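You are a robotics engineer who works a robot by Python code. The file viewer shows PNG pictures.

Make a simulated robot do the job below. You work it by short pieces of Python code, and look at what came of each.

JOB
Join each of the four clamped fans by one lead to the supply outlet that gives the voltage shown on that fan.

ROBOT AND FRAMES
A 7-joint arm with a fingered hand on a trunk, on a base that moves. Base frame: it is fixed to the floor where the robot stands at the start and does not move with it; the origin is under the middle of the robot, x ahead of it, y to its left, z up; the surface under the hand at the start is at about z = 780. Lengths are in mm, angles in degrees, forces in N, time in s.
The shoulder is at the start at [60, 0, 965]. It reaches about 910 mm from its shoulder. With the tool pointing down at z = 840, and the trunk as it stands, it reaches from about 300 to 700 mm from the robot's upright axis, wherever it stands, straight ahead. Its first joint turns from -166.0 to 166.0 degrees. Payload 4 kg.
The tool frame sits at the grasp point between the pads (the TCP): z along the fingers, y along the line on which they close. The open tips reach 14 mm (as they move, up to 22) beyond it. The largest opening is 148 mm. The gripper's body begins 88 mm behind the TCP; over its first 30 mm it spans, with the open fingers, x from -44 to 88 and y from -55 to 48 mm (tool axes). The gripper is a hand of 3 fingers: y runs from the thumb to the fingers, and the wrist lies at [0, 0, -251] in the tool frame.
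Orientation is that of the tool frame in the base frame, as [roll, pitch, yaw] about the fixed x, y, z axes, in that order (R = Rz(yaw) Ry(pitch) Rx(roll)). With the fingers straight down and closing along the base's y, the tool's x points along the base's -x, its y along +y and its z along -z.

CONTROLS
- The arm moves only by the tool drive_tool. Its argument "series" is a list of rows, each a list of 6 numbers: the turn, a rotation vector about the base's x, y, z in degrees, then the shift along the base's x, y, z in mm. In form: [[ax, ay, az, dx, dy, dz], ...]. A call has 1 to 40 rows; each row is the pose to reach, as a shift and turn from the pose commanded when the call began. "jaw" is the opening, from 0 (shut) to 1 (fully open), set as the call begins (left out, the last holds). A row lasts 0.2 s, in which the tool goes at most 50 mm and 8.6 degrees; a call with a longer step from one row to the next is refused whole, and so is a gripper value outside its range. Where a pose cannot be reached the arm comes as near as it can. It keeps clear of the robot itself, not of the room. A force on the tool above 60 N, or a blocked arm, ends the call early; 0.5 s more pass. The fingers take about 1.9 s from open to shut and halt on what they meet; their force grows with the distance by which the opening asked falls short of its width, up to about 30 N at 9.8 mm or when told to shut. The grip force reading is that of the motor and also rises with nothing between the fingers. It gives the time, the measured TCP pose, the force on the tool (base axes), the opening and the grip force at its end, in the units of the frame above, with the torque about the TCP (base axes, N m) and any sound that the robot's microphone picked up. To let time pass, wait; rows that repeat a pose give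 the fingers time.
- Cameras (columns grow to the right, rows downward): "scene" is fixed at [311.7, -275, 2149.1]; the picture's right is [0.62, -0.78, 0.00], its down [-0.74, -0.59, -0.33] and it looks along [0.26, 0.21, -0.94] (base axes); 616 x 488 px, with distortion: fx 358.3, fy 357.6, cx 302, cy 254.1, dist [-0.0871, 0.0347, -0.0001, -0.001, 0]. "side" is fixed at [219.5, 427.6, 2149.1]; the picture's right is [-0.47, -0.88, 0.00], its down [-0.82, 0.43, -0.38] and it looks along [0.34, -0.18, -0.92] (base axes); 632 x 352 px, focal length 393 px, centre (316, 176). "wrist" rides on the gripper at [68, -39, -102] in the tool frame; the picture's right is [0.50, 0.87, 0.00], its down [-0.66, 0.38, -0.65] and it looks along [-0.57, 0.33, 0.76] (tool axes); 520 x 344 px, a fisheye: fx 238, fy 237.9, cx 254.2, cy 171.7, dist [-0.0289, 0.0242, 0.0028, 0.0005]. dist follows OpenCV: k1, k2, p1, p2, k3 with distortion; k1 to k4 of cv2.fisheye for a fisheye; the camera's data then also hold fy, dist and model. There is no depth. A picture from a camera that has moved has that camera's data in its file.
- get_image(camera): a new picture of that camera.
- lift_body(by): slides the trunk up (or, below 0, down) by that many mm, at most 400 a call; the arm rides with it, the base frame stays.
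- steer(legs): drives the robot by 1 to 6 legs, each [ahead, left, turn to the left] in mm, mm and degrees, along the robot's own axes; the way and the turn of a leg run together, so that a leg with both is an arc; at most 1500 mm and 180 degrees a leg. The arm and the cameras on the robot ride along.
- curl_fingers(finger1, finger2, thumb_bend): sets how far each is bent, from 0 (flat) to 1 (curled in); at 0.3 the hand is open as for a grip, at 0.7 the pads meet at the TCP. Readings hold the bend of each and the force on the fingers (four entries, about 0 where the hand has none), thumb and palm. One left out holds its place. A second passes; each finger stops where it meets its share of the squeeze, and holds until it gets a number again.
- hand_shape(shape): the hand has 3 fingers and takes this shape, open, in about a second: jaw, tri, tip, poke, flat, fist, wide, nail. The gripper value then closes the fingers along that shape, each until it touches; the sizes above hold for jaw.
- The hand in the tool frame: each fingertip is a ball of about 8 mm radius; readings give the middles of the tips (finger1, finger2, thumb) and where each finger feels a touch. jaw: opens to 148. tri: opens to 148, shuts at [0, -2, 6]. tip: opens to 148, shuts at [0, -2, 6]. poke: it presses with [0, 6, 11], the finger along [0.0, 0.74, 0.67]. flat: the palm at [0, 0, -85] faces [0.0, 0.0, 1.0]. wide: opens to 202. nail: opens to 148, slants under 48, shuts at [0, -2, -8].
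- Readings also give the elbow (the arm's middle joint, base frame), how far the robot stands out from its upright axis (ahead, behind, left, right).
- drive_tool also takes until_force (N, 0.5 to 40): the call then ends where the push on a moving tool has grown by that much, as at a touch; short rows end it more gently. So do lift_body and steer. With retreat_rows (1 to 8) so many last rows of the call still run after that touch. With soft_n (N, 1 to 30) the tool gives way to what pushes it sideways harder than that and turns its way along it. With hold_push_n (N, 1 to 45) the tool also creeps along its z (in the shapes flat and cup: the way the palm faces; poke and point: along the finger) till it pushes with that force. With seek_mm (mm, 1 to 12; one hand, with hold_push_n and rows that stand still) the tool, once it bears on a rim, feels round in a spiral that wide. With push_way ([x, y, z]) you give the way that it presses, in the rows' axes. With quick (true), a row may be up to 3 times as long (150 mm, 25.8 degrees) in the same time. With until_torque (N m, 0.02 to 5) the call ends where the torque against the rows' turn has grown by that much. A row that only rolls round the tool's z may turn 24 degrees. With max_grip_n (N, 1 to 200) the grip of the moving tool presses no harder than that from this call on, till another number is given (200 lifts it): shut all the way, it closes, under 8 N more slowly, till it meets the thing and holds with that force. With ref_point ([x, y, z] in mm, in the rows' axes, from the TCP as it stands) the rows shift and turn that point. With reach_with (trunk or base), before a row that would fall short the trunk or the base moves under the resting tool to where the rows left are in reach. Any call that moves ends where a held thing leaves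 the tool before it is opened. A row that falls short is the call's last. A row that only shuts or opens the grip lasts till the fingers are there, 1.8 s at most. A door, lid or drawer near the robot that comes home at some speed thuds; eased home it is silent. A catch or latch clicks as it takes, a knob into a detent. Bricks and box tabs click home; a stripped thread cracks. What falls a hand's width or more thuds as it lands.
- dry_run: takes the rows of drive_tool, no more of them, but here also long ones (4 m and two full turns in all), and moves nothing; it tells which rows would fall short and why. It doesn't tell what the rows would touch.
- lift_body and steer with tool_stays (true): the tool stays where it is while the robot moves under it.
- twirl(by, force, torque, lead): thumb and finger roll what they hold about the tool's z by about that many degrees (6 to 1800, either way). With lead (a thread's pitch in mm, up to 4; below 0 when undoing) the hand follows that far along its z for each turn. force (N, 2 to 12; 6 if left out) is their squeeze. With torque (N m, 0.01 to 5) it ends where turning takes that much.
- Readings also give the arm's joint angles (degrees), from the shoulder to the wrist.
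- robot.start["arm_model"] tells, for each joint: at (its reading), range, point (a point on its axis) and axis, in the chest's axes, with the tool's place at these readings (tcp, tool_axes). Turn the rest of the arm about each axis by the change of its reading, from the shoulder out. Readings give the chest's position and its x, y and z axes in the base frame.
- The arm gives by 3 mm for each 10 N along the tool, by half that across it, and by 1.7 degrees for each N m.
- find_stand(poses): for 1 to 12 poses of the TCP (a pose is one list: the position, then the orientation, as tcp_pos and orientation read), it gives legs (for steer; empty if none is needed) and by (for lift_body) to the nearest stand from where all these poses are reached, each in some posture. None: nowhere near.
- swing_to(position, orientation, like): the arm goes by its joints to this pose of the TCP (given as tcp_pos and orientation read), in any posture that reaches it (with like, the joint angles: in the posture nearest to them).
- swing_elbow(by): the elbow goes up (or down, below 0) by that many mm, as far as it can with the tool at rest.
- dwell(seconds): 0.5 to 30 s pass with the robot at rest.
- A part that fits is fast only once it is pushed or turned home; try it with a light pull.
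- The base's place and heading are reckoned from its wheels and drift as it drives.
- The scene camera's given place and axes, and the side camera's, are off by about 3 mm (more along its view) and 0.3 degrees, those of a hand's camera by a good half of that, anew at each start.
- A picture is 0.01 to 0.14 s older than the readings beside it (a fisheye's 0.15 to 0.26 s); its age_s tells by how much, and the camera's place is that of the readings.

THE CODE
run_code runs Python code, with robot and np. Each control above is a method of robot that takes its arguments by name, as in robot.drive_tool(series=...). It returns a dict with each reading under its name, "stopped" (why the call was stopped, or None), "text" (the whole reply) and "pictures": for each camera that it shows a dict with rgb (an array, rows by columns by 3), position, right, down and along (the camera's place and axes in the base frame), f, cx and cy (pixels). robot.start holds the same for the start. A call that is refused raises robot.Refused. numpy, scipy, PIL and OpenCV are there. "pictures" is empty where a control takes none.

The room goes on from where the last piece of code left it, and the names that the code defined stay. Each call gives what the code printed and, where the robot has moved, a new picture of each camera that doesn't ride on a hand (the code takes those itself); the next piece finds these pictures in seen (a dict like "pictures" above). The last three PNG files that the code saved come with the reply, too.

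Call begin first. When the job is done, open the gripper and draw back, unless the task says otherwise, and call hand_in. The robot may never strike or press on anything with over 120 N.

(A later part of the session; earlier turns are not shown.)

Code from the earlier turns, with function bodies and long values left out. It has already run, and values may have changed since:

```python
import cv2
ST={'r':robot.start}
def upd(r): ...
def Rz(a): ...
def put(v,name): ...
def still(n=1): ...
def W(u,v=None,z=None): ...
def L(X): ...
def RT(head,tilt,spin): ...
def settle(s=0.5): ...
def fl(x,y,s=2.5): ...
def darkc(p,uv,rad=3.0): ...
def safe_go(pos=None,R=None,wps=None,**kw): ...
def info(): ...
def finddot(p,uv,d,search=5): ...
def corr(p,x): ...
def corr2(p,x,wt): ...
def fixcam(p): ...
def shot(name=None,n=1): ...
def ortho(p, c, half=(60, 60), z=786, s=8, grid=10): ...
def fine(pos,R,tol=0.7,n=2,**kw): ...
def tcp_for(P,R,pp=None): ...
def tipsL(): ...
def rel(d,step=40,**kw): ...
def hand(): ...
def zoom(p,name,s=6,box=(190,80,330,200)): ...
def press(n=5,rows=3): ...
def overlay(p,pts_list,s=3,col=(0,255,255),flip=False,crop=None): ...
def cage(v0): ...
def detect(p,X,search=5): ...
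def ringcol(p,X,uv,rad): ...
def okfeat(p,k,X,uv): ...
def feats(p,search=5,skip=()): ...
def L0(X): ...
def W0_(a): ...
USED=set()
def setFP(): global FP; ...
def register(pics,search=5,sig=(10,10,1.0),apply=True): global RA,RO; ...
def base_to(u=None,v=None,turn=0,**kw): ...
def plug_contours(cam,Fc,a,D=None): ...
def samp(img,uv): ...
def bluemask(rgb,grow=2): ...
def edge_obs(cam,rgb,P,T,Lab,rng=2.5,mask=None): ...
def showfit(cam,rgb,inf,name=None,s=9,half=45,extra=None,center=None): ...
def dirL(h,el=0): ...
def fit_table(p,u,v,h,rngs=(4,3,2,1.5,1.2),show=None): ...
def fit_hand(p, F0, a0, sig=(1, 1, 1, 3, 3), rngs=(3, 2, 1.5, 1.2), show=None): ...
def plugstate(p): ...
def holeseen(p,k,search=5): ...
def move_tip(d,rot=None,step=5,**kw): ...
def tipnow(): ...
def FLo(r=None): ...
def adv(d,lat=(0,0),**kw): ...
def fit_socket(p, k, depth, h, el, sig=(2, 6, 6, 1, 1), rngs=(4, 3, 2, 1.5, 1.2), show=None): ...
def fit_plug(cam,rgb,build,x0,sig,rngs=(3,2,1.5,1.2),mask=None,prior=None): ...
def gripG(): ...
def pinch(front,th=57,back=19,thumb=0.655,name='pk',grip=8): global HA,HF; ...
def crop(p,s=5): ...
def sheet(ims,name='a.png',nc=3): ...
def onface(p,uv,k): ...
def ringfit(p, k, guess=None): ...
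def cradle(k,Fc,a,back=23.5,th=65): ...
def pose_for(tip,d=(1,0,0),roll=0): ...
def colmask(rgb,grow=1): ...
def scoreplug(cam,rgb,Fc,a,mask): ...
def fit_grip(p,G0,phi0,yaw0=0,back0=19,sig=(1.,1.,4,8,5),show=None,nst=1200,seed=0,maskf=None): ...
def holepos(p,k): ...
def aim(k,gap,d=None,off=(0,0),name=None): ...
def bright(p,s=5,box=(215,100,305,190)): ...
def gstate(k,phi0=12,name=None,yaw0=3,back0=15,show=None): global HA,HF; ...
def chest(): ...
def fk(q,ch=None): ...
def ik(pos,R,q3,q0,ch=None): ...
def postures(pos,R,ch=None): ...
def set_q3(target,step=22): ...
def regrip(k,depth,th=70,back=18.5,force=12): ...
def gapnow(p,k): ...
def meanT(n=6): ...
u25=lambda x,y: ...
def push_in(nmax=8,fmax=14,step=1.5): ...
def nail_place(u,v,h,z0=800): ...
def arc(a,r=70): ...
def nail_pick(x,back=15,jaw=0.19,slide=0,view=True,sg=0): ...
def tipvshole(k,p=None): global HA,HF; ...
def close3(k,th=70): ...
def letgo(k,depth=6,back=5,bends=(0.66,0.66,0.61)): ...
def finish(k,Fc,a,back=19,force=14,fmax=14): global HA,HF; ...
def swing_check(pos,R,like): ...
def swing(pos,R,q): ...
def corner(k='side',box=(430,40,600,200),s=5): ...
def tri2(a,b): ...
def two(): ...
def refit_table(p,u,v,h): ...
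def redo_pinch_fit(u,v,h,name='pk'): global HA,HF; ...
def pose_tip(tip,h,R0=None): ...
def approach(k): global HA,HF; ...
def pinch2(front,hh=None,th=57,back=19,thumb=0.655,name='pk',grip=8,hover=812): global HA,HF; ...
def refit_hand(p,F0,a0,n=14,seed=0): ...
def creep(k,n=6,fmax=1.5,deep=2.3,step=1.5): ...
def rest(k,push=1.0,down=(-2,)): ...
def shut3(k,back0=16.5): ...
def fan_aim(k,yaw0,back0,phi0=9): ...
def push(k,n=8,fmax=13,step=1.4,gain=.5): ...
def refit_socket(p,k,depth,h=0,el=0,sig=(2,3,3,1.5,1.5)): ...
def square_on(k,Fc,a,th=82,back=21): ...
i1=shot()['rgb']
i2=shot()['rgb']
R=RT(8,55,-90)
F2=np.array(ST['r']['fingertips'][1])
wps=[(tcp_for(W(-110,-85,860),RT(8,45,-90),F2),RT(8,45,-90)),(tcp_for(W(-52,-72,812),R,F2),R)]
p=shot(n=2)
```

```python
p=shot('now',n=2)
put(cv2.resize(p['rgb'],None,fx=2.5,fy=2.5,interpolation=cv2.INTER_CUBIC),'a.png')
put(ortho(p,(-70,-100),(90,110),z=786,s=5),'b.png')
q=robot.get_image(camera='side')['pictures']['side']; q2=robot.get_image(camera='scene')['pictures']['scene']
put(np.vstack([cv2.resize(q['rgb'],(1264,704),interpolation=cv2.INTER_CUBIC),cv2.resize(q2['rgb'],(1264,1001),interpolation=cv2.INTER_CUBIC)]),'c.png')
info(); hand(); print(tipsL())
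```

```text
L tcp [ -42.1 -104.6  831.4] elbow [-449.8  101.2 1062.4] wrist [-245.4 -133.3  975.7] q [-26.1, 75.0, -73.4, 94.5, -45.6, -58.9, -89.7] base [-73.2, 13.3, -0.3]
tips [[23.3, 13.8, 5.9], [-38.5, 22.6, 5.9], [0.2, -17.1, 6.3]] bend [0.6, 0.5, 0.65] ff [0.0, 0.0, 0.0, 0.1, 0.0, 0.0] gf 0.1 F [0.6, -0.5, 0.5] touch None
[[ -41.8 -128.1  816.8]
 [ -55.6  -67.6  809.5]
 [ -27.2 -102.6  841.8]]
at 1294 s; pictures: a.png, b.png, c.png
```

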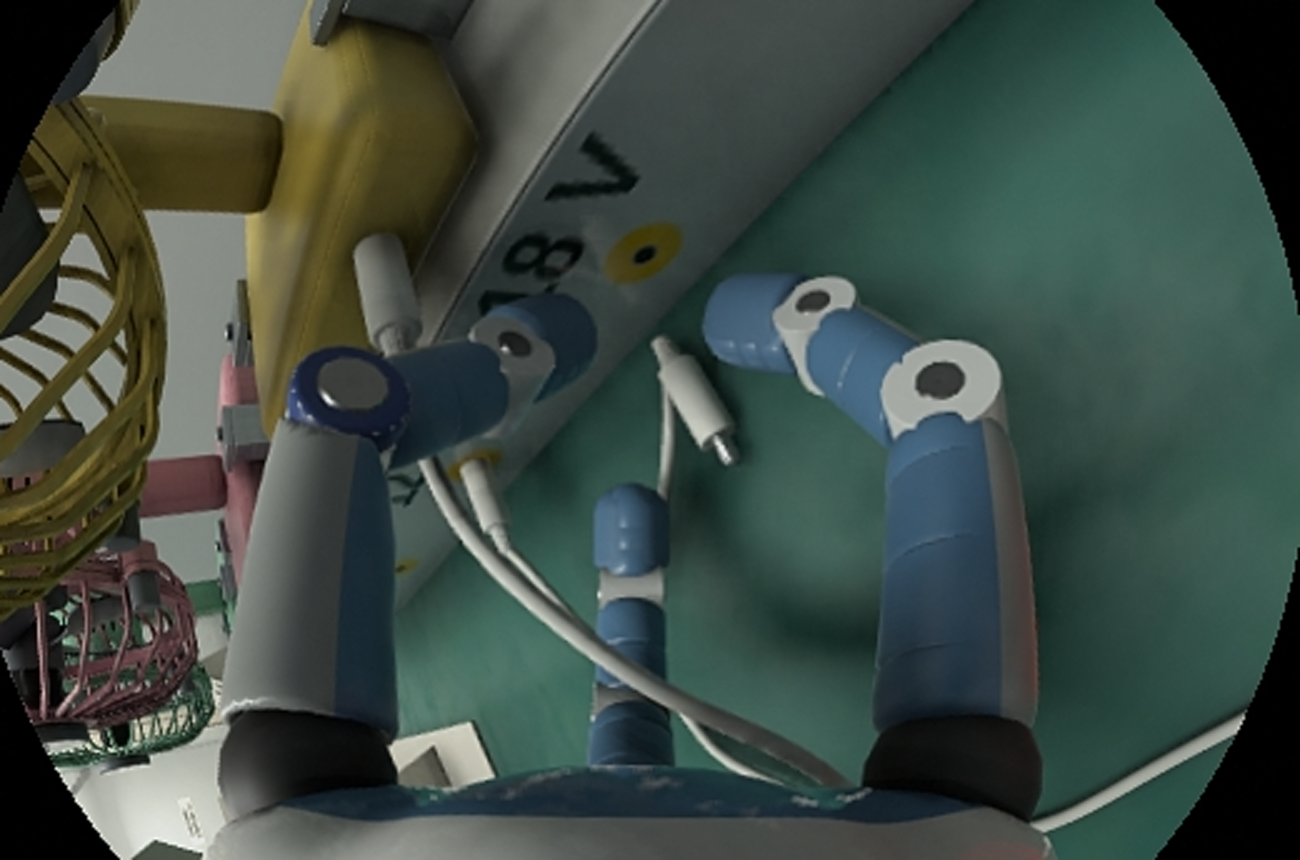

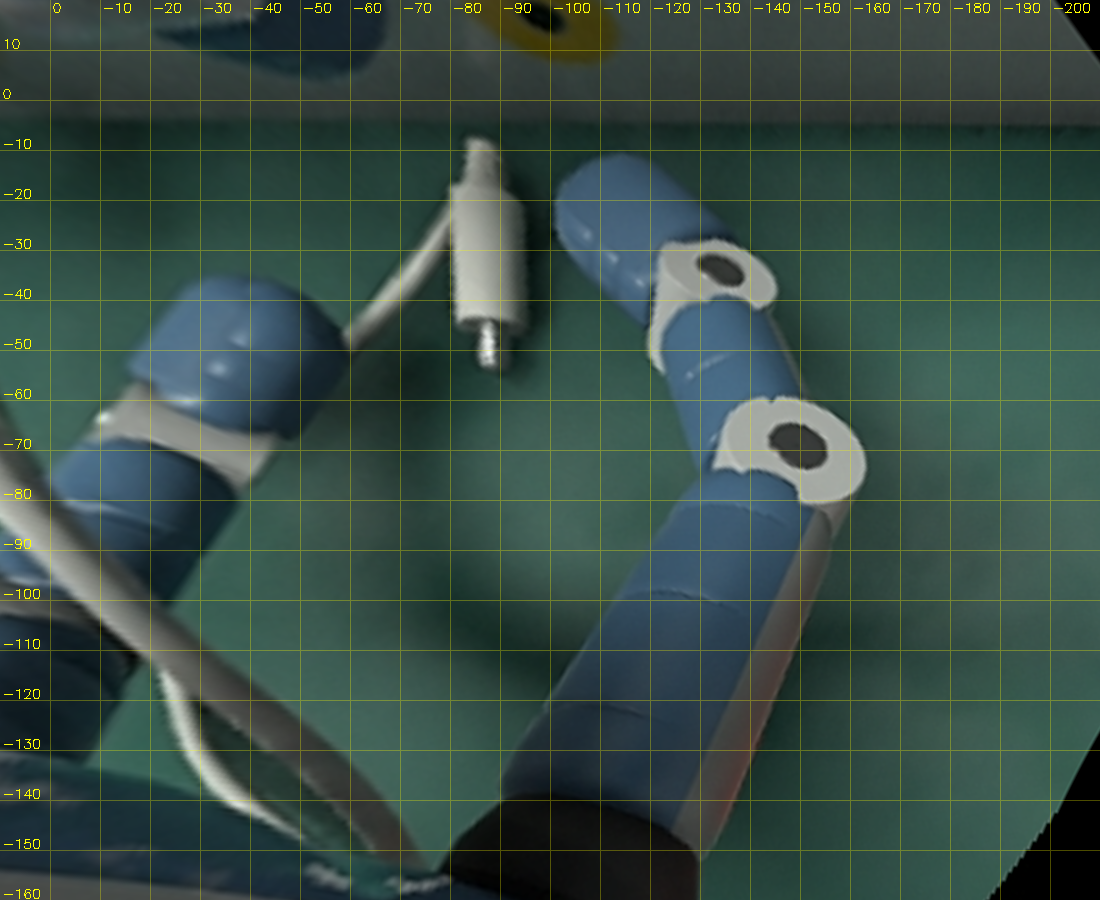

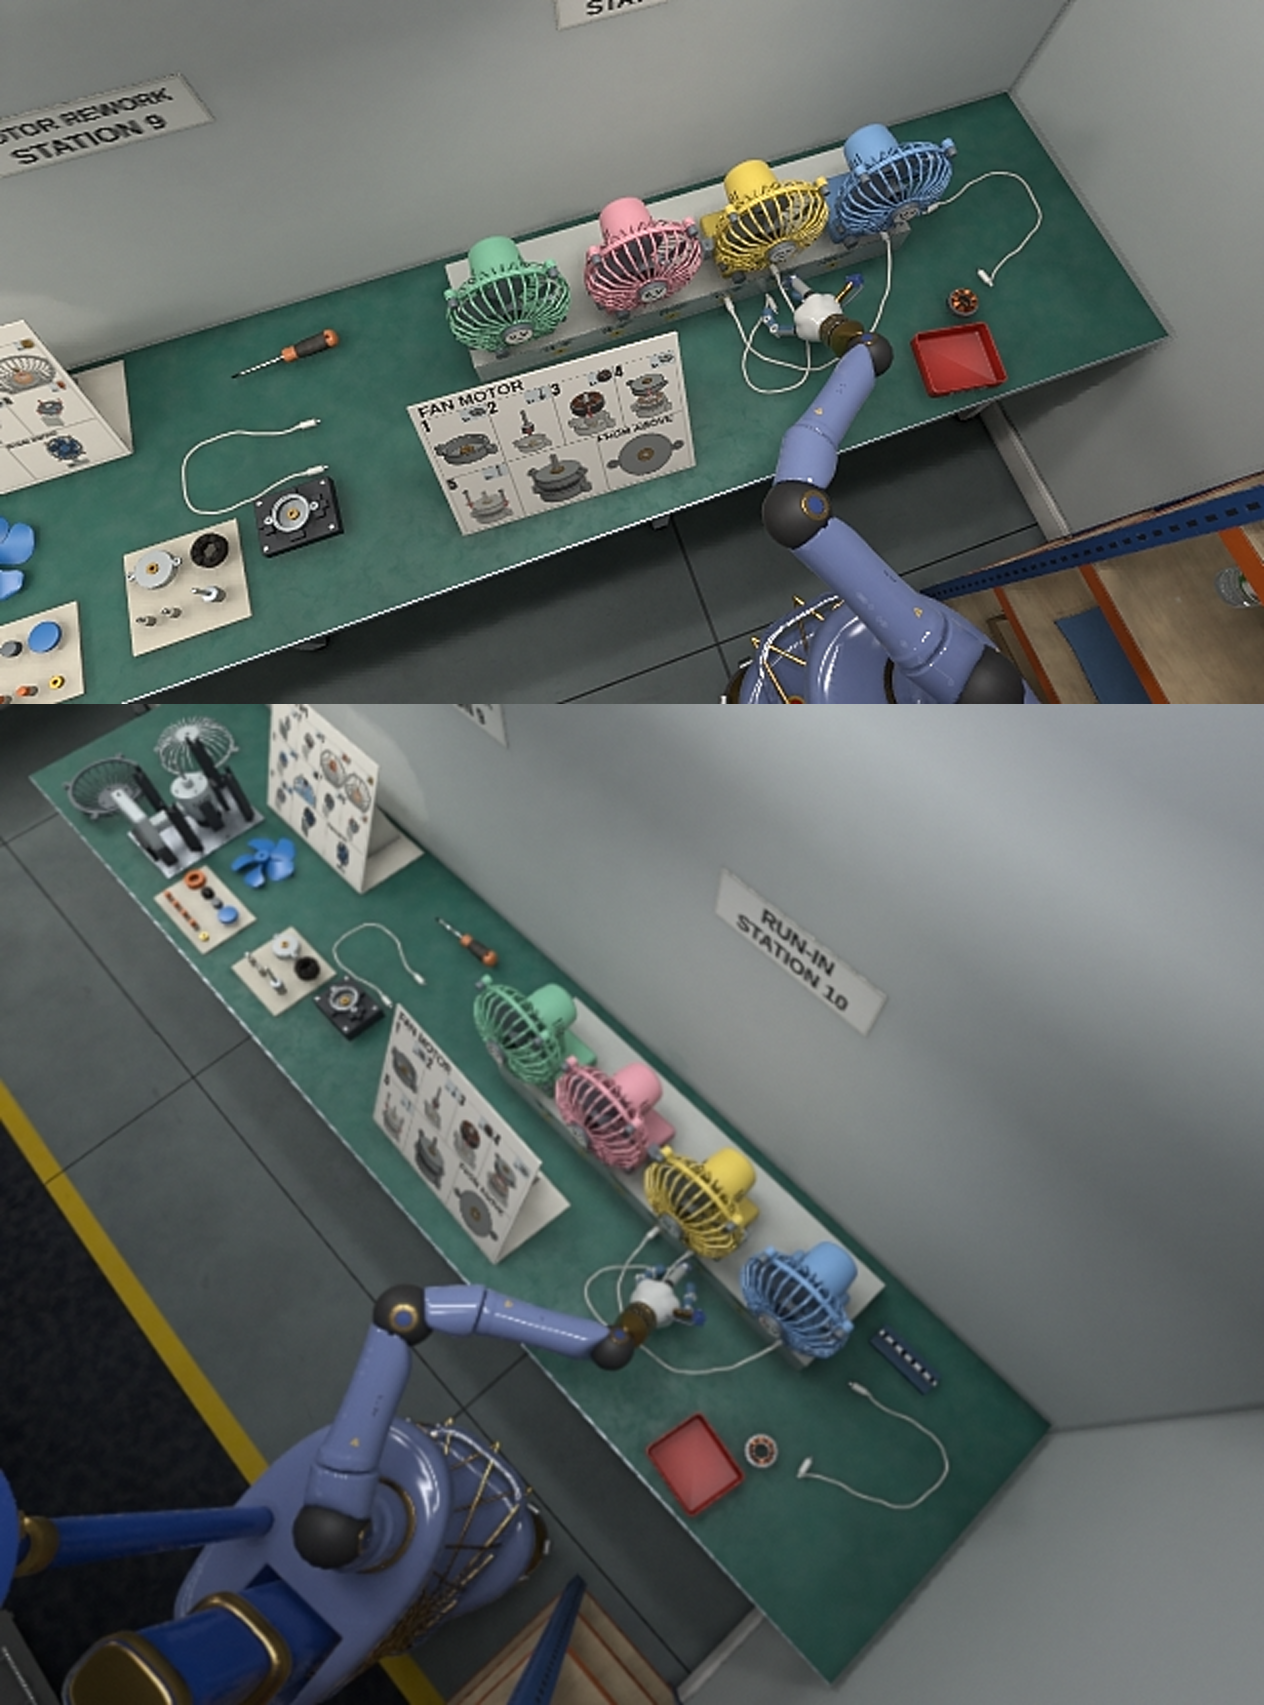

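```python
rel([8.5,-3,-8],step=4,quiet=True)
r=rel([0,0,-16],step=1.5,until_force=2,quiet=True); print(r['stopped'],tipsL()); 
rel([0,0,1.0],quiet=True); settle()
p=shot(); ims=[ortho(p,(-50,-100),(55,70),z=786,s=4.5)]
rel([4,-6,0],step=2,until_force=4,quiet=True); rel([6,-8,0],step=2,until_force=4,quiet=True); settle(); hand(); print(tipsL())
p=shot(); ims.append(ortho(p,(-50,-100),(55,70),z=786,s=4.5)); put(np.hstack(ims),'a.png'); put(cv2.resize(p['rgb'],None,fx=2,fy=2,interpolation=cv2.INTER_CUBIC),'b.png')
```

```text
stopped in row 9: the force on the tool changed by as much as was asked; the commanded pose now lies on the row's line, as far along as the tool got [[ -31.5 -130.9  799.2]
 [ -45.3  -70.4  792. ]
 [ -16.8 -105.4  824.2]]
tips [[23.3, 13.8, 5.9], [-38.5, 22.6, 5.9], [0.2, -17.1, 6.3]] bend [0.6, 0.5, 0.66] ff [0.0, 0.0, 0.0, 0.0, 6.6, 0.0] gf 3.6 F [-6.3, 1.6, -1.4] touch [None, None, [5.0, -17.9, 14.8]]
[[ -27.4 -139.6  799. ]
 [ -41.3  -79.2  791.8]
 [ -12.8 -114.2  824. ]]
at 1302 s; pictures: scene, side, a.png, b.png
```

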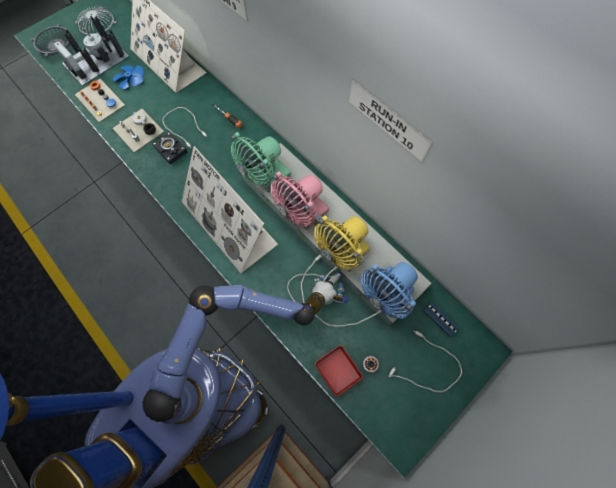

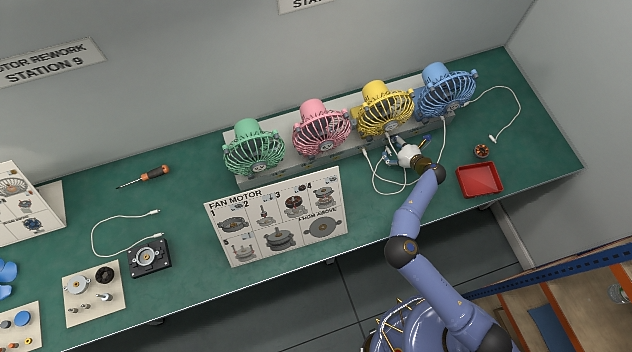

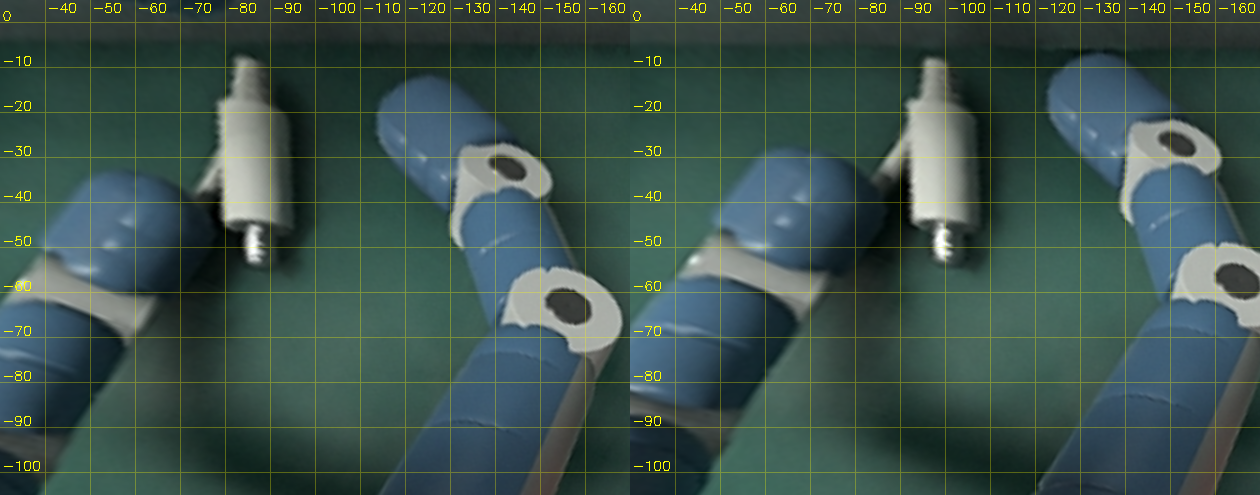

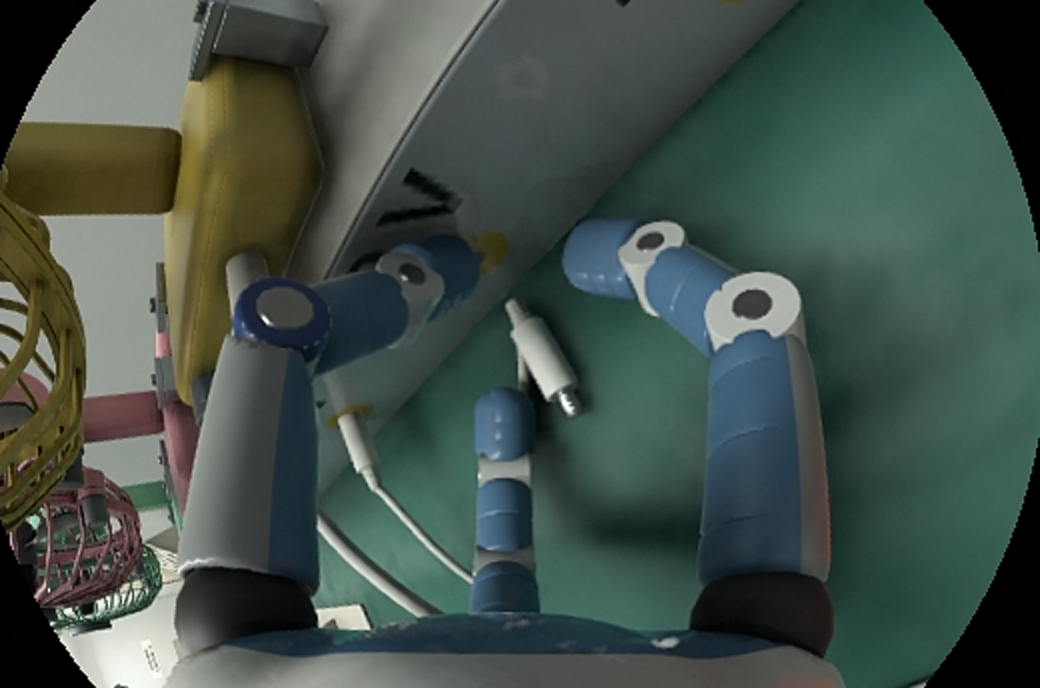

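```python
rel([-7,-3,0],step=2,quiet=True); settle(); hand(); print(tipsL()[1])
ims=[]
for i in range(2):
    rel([-5,-18,0],step=3,quiet=True); settle(); hand(); print(tipsL()[1],FLo())
    p=shot(); ims.append(ortho(p,(-50,-130),(55,70),z=786,s=4.5))
put(np.hstack(ims),'a.png'); put(cv2.resize(p['rgb'],None,fx=2,fy=2,interpolation=cv2.INTER_CUBIC),'b.png')
```

```text
tips [[23.3, 13.8, 5.9], [-38.5, 22.6, 5.9], [-0.7, -24.9, 8.7]] bend [0.6, 0.5, 0.64] ff [0.0, 0.1, 0.0, 0.0, 4.8, 0.0] gf 2.1 F [-4.7, 1.8, -1.3] touch [None, None, [4.9, -25.8, 17.7]]
[-48.6 -82.1 793.6]
tips [[23.3, 13.8, 5.9], [-38.5, 22.8, 5.9], [0.7, -30.7, 11.0]] bend [0.6, 0.5, 0.63] ff [0.1, 0.1, 0.1, 0.1, 5.8, 0.0] gf 3.1 F [-4.9, 2.6, -1.0] touch [None, None, [4.4, -34.4, 18.6]]
[ -53.8 -101.4  792.6] [-5.6  1.5 -0.8]
tips [[23.3, 13.8, 5.9], [-38.5, 22.8, 5.9], [-0.4, -36.5, 10.8]] bend [0.6, 0.5, 0.61] ff [0.0, 0.1, 0.0, 0.0, 7.0, 0.1] gf 3.3 F [-6.9, 2.5, -1.5] touch [None, None, [5.0, -41.7, 19.2]]
[ -57.8 -118.5  791.9] [-6.2  1.9 -0.8]
at 1308 s; pictures: scene, side, a.png, b.png
```

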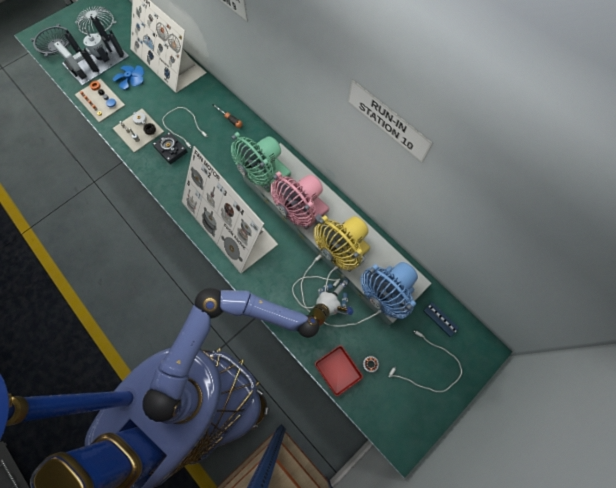

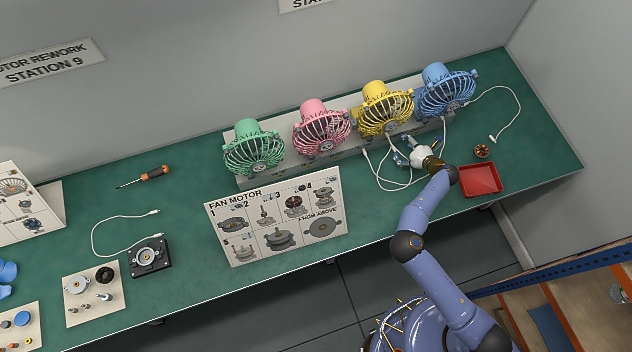

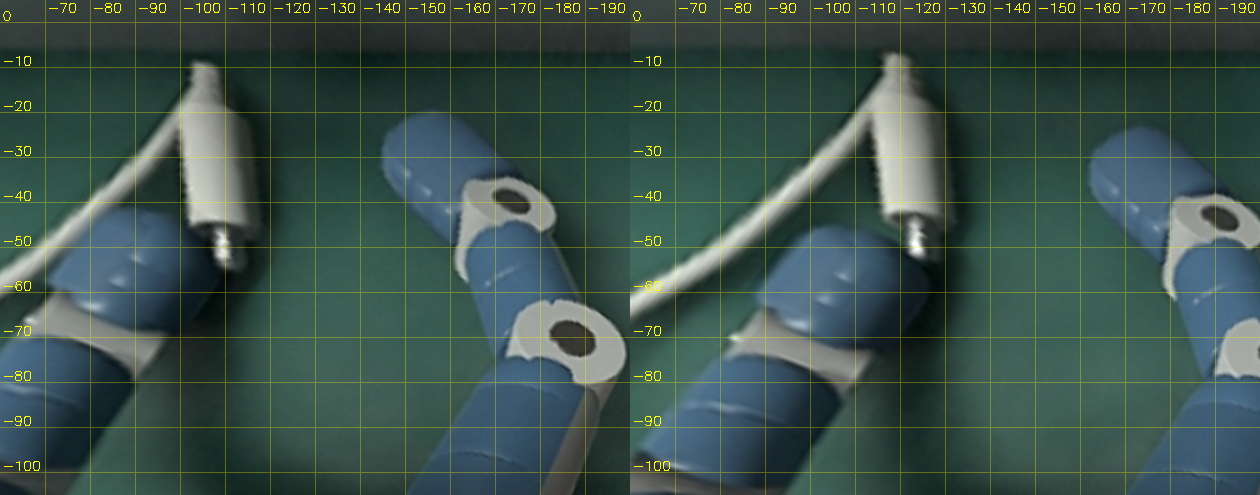

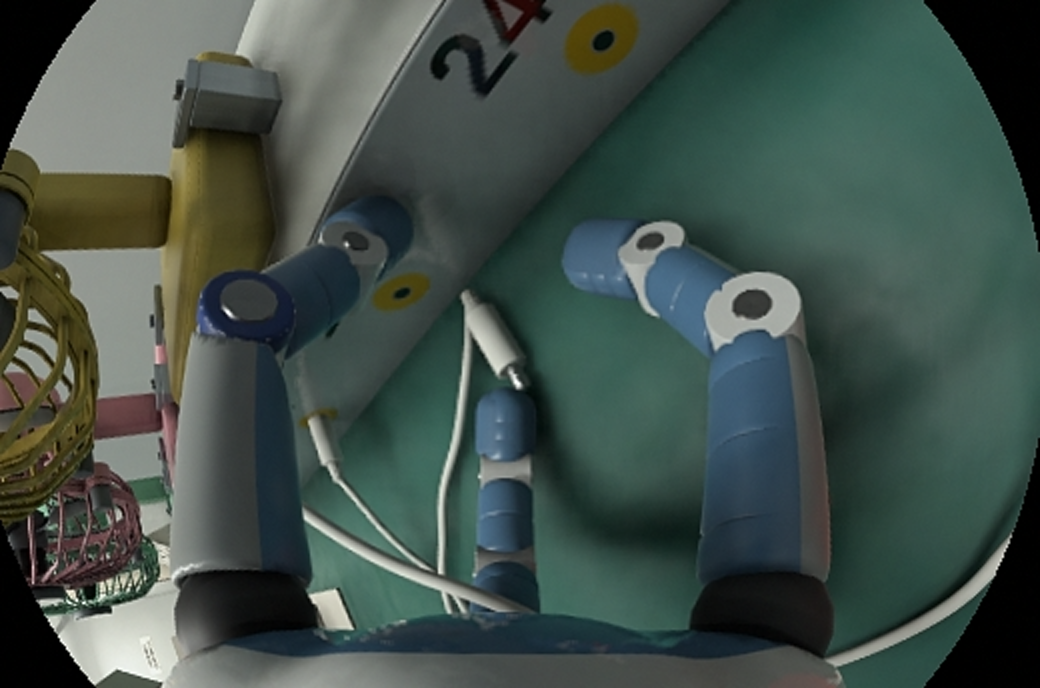

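```python
upd(robot.curl_fingers(thumb_bend=0.70)); settle(); hand(); print(tipsL())
rel([0,8,0],step=3,quiet=True); settle(); hand(); print(tipsL())
p=shot(); put(cv2.resize(p['rgb'],None,fx=2,fy=2,interpolation=cv2.INTER_CUBIC),'b.png')
```

```text
tips [[23.3, 13.8, 5.9], [-38.5, 22.8, 5.9], [-0.3, -28.6, 11.8]] bend [0.6, 0.5, 0.64] ff [0.0, 0.1, 0.1, 0.1, 0.1, 0.1] gf 0.0 F [0.5, -0.7, -0.1] touch None
[[ -41.1 -179.5  799.7]
 [ -54.9 -119.   792.2]
 [ -15.4 -151.9  830.9]]
tips [[23.3, 13.8, 5.9], [-38.5, 22.8, 5.9], [-0.3, -28.6, 11.8]] bend [0.6, 0.5, 0.64] ff [0.1, 0.0, 0.0, 0.0, 0.1, 0.1] gf 0.0 F [0.4, 0.3, 0.3] touch None
[[ -42.  -172.1  798.4]
 [ -55.8 -111.7  790.9]
 [ -16.3 -144.6  829.6]]
at 1311 s; pictures: scene, side, b.png
```

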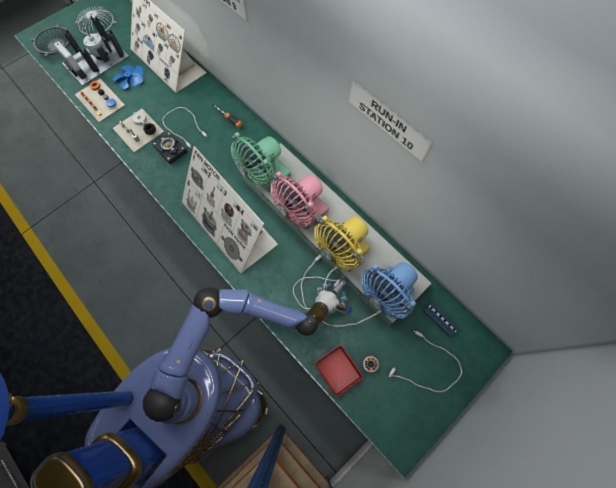

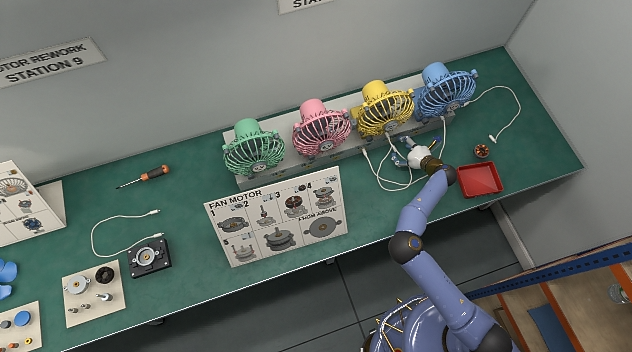

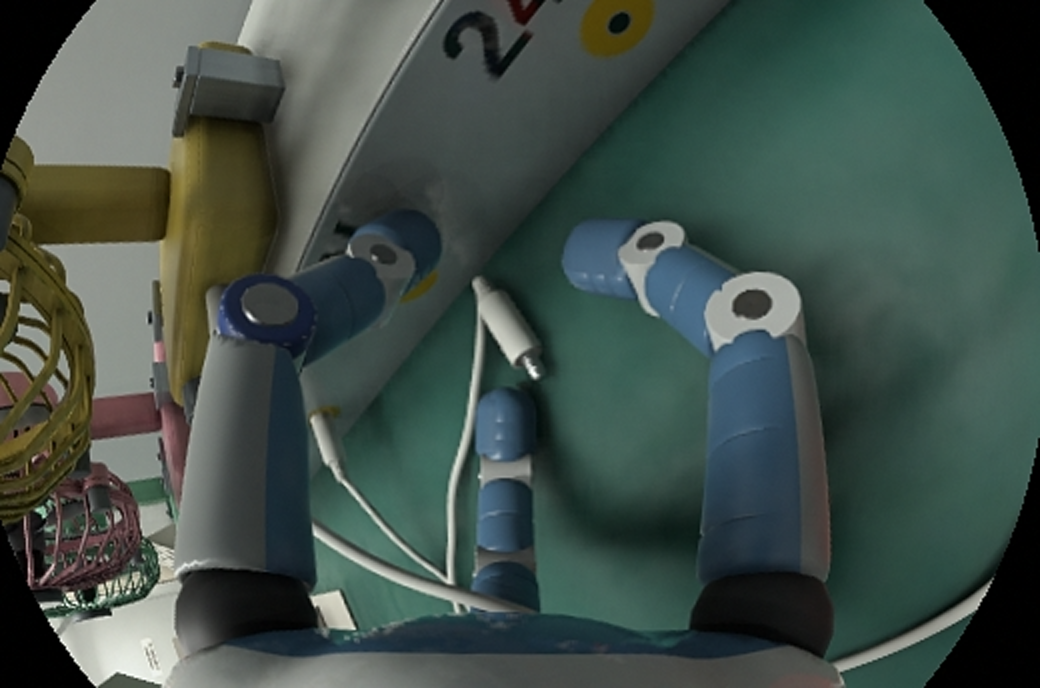

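```python
upd(robot.curl_fingers(thumb_bend=0.70)); hand()
rel([0,7,0],step=3,quiet=True); rel([8,0,0],step=3,until_force=2,quiet=True); settle(); print(tipsL())
ims=[]
for i in range(2):
    r=rel([0,-24,0],step=3,until_force=3,quiet=True); settle(); print(tipsL()[1],FLo(),r['stopped'])
    p=shot(); ims.append(ortho(p,(-50,-150),(55,70),z=786,s=4.5))
put(np.hstack(ims),'a.png'); put(cv2.resize(p['rgb'],None,fx=2,fy=2,interpolation=cv2.INTER_CUBIC),'b.png'); hand()
```

```text
tips [[23.3, 13.8, 5.9], [-38.5, 22.8, 5.9], [-0.4, -9.3, 5.7]] bend [0.6, 0.5, 0.7] ff [0.1, 0.1, 0.0, 0.1, 0.1, 0.0] gf 0.1 F [0.7, 0.4, 0.5] touch None
[[ -34.8 -165.   800.3]
 [ -48.6 -104.6  792.8]
 [ -25.7 -140.5  818. ]]
[ -47.9 -129.5  794.6] [ 0.3 -0.   0.1] None
[ -48.6 -153.4  792.7] [ 0.1  0.3 -0.1] None
tips [[23.3, 13.8, 5.9], [-38.6, 22.5, 5.5], [0.3, -7.9, 5.8]] bend [0.6, 0.5, 0.7] ff [0.1, 0.0, 0.1, 0.0, 0.1, 0.0] gf 0.1 F [-1.5, 0.4, 0.1] touch None
at 1320 s; pictures: scene, side, a.png, b.png
```

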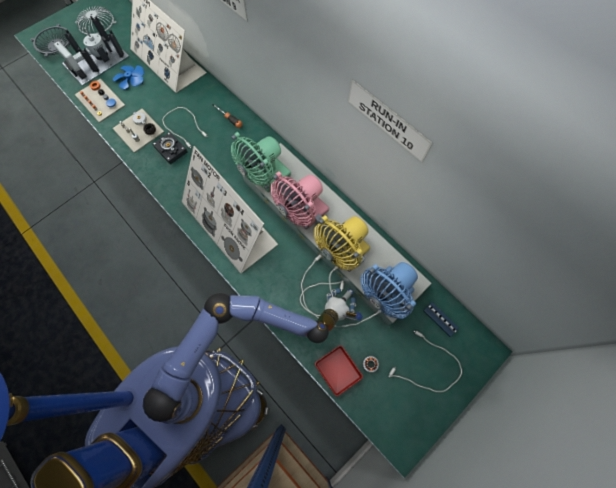

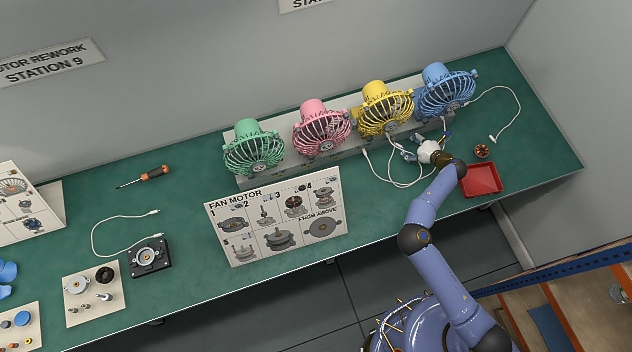

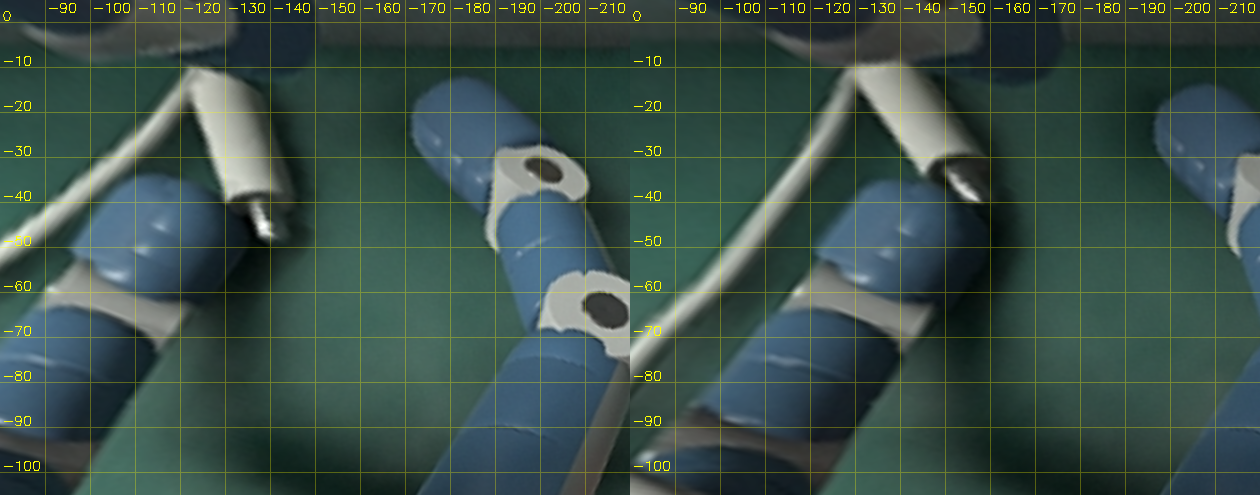

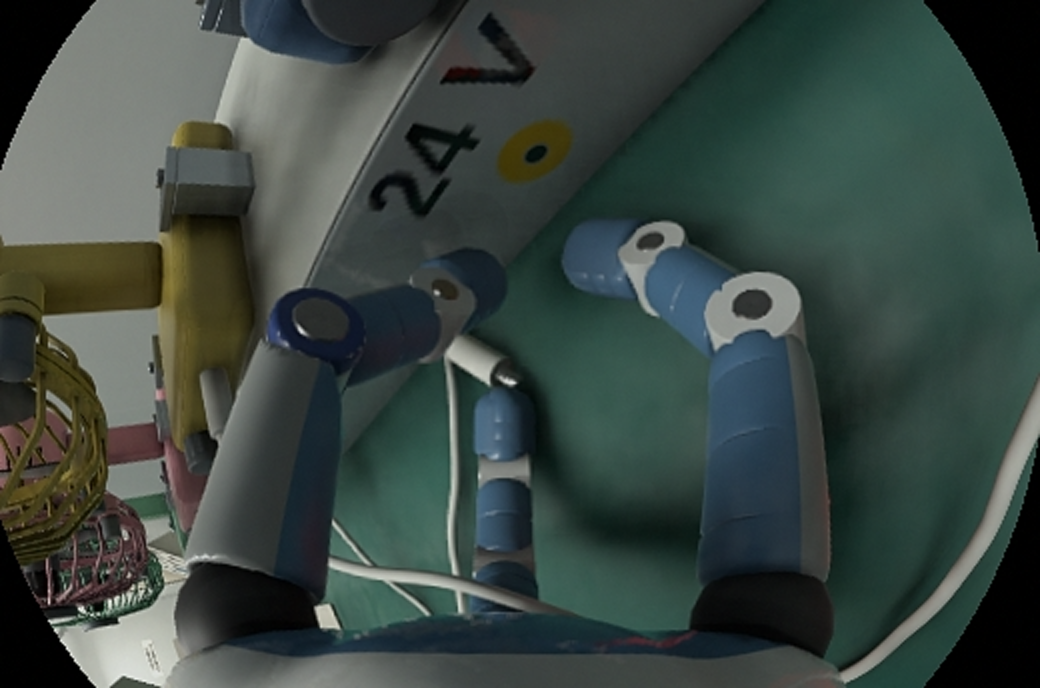

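```python
rel([-6,10,14],step=4,quiet=True)
upd(robot.curl_fingers(finger1=0.60,finger2=0.60,thumb_bend=0.64))
R=RT(8,55,-90)
T=tcp_for(W(-52,-104,806),R,np.array([0,5,6.])); safe_go(T,R,step=8,quiet=True); settle()
p=shot(n=2); put(ortho(p,(-55,-115),(60,70),z=782,s=6),'a.png'); put(cv2.resize(p['rgb'],None,fx=2,fy=2,interpolation=cv2.INTER_CUBIC),'b.png'); hand(); print(tipsL())
register([p],apply=False)
```

```text
tips [[23.3, 13.8, 5.9], [-22.8, 12.2, 6.1], [0.1, -18.6, 6.0]] bend [0.6, 0.6, 0.64] ff [0.1, 0.1, 0.1, 0.1, 0.0, 0.0] gf 0.1 F [0.0, -0.3, -0.2] touch None
[[ -55.1 -127.9  800.4]
 [ -60.6  -82.1  801.8]
 [ -40.  -102.4  827. ]]
reg ['o18'] [-1.16, -1.42, 0.01] res med/max 0.0 0.0
at 1326 s; pictures: scene, side, a.png, b.png
```

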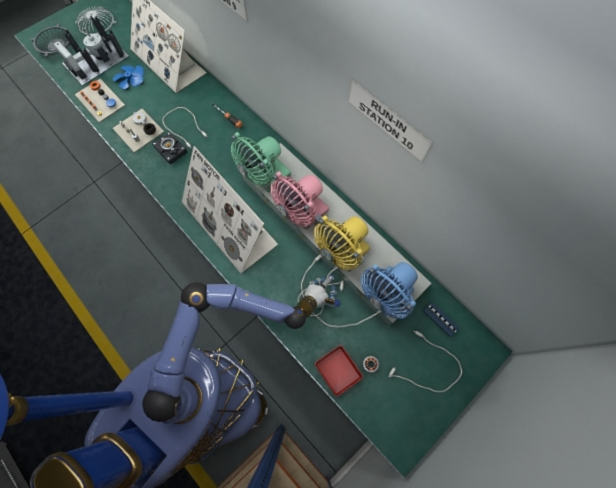

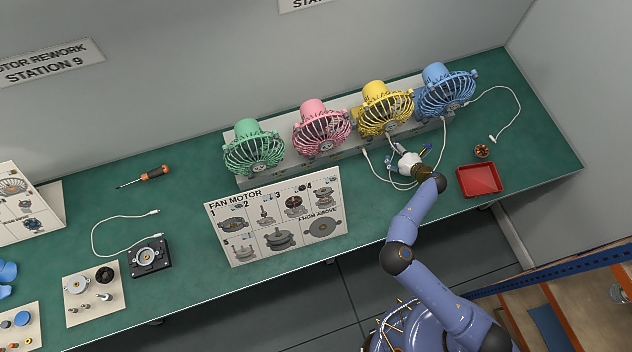

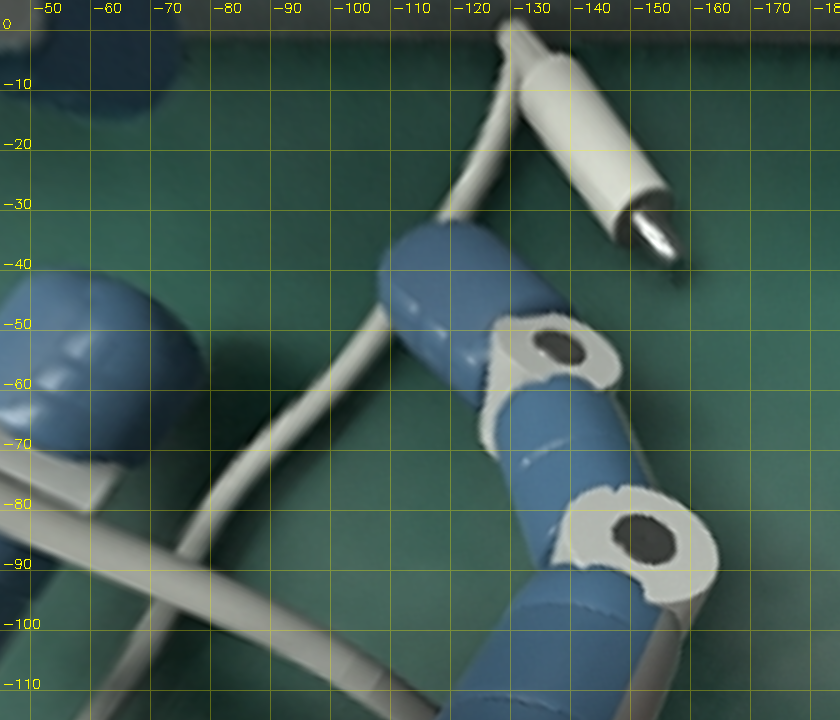

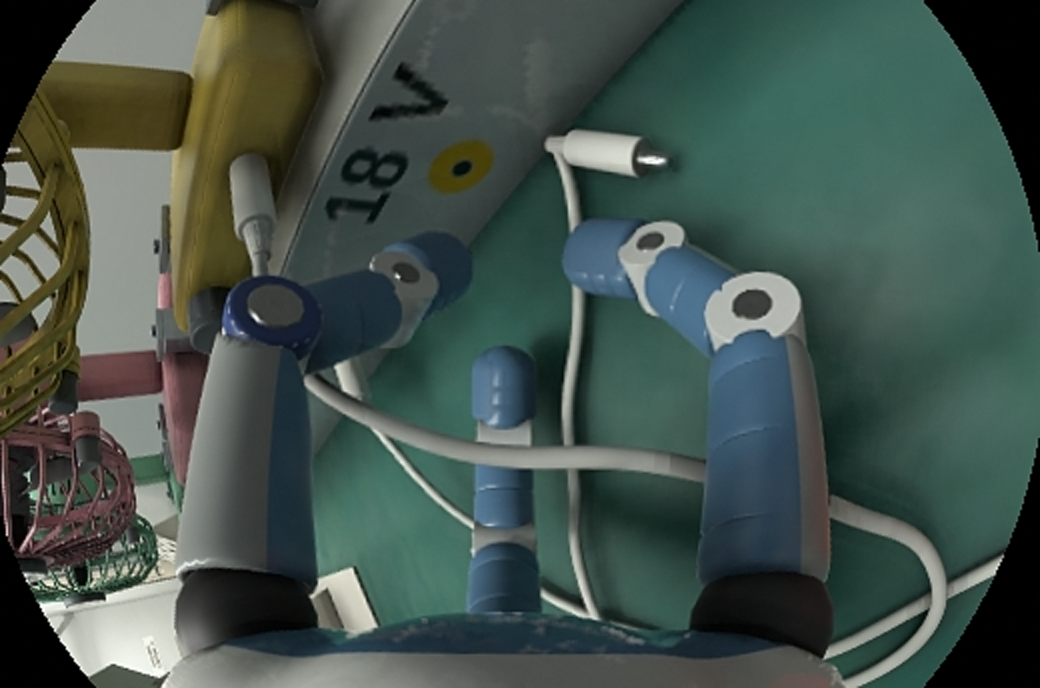

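```python
upd(robot.curl_fingers(finger1=0.70,finger2=0.70)); hand()
t=tipsL()[:2].mean(0); d=np.array([-48,-108.5,t[2]])-t; print(d); rel(d,step=3,quiet=True)
r=rel([0,0,-22],step=1.5,until_force=2.5,quiet=True); settle(); print(r['stopped'] is not None,tipsL()[:2].ravel(),FLo()); hand()
ims=[ortho(shot(),(-65,-120),(70,60),z=784,s=3.5)]
for d in ([-20,8,0],[-25,0,0]):
    rel(d,step=3,quiet=True); settle(); print(tipsL()[:2].ravel(),FLo())
    p=shot(); ims.append(ortho(p,(-65,-120),(70,60),z=784,s=3.5))
put(np.hstack(ims),'a.png'); put(cv2.resize(p['rgb'],None,fx=2,fy=2,interpolation=cv2.INTER_CUBIC),'b.png'); hand()
```

```text
tips [[16.3, 9.5, 6.8], [-15.5, 9.4, 6.1], [0.1, -18.6, 6.0]] bend [0.64, 0.64, 0.64] ff [0.0, 0.1, 0.0, 0.0, 0.0, 0.0] gf 0.1 F [-0.8, -0.3, -0.9] touch None
[ 7.5 -3.7  0. ]
True [ -44.3 -114.1  792.7  -46.2 -100.3  792.1] [-0.8 -0.5  1. ]
tips [[7.0, 3.2, 5.9], [-6.9, 3.7, 6.3], [0.1, -18.6, 6.0]] bend [0.7, 0.69, 0.64] ff [0.1, 0.0, 0.0, 0.0, 0.0, 0.0] gf 0.1 F [-0.8, 0.0, 0.3] touch None
[ -63.5 -106.   791.8  -65.4  -92.2  791.2] [ 0.4 -0.2  0.7]
[ -87.8 -107.2  791.8  -89.7  -93.5  791.2] [ 0.6 -0.2  0.9]
tips [[7.0, 3.2, 5.9], [-6.9, 3.7, 6.3], [0.1, -18.6, 6.0]] bend [0.7, 0.7, 0.64] ff [0.0, 0.1, 0.0, 0.0, 0.0, 0.0] gf 0.1 F [0.2, -0.1, 0.6] touch None
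at 1337 s; pictures: scene, side, a.png, b.png
```

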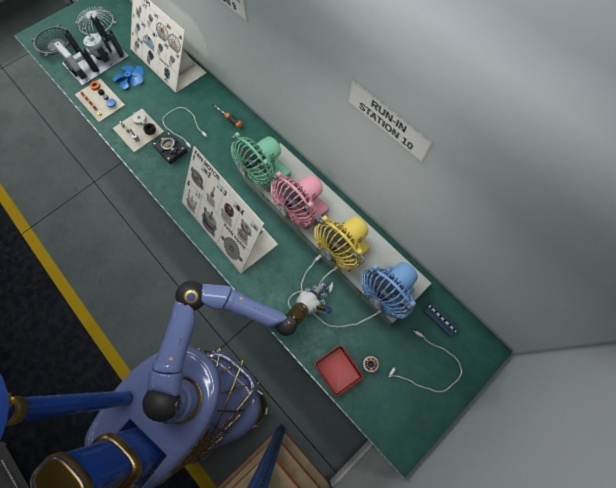

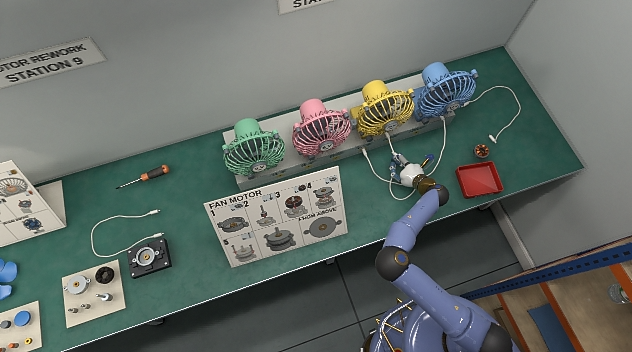

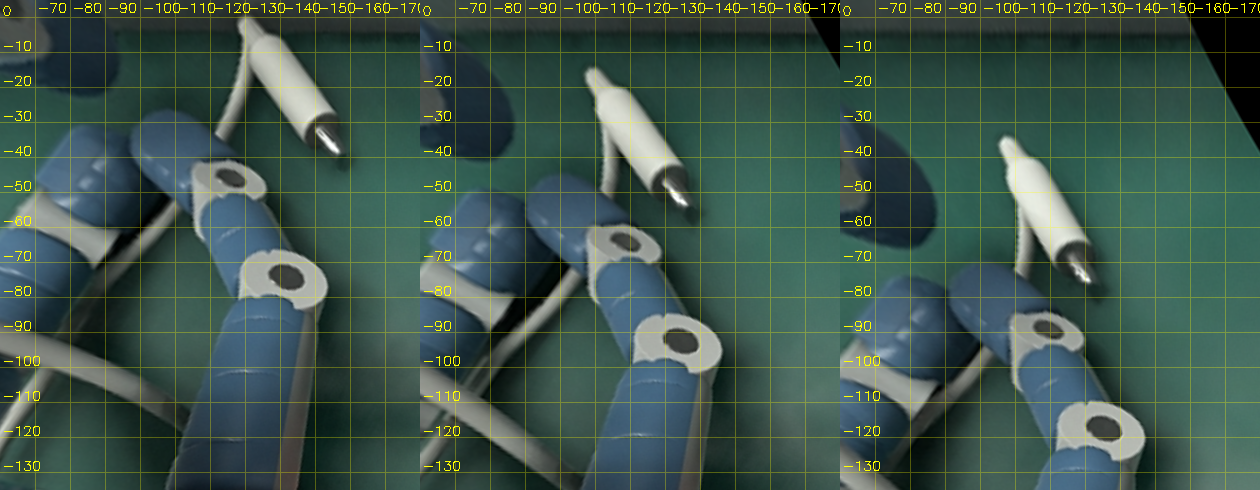

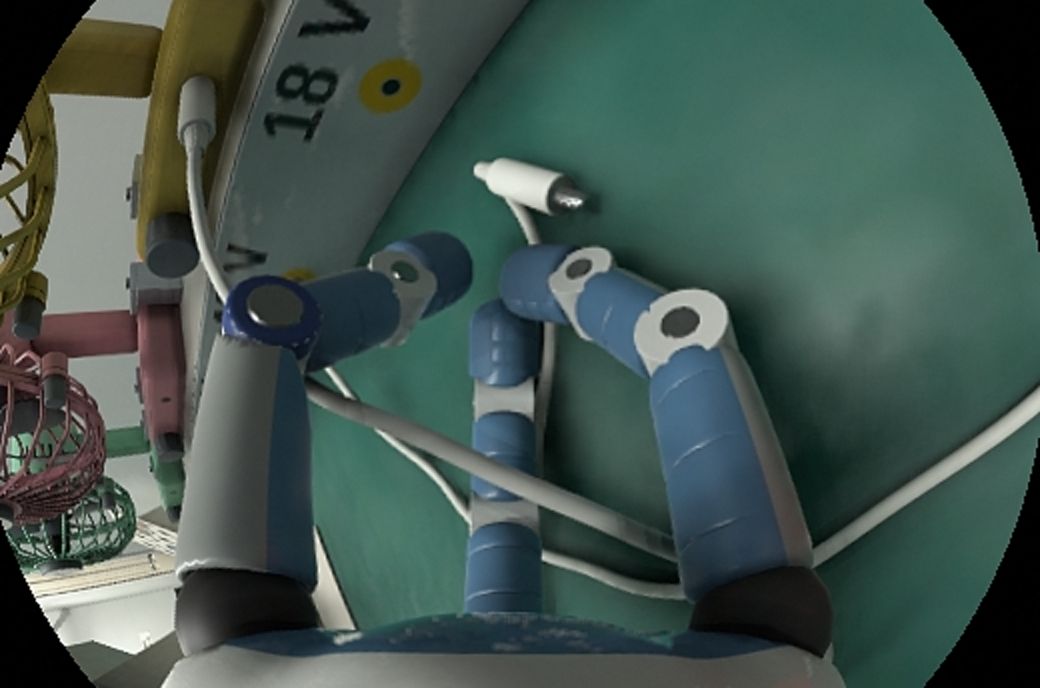

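```python
ims=[]
for d in ([-22,-18,0],[-22,-20,0],[-22,-18,0]):
    rel(d,step=4,quiet=True); settle(); print(tipsL()[:2].ravel(),FLo())
    p=shot(); ims.append(ortho(p,(-115,-150),(70,60),z=784,s=3.5))
put(np.hstack(ims),'a.png'); put(cv2.resize(p['rgb'],None,fx=2,fy=2,interpolation=cv2.INTER_CUBIC),'b.png'); hand(); info()
```

```text
[-110.2 -124.4  791.1 -112.1 -110.6  790.5] [0.7 0.7 0.9]
[-133.9 -142.7  790.2 -135.3 -129.7  789.8] [ 0.4  0.2 -0.1]
[-154.5 -160.   791.7 -155.8 -145.2  792.3] [0.9 0.6 0.8]
tips [[6.2, 3.6, 5.7], [-8.6, 2.8, 6.1], [0.1, -18.6, 6.0]] bend [0.7, 0.7, 0.64] ff [0.0, 0.0, 0.0, 0.0, 0.0, 0.1] gf 0.1 F [1.5, -0.5, 0.8] touch None
L tcp [-157.9 -154.3  798. ] elbow [-453.   106.9 1057.9] wrist [-361.6 -184.3  941.6] q [-26.3, 75.5, -72.3, 117.9, -37.5, -76.1, -107.1] base [-73.2, 13.3, -0.3]
at 1344 s; pictures: scene, side, a.png, b.png
```

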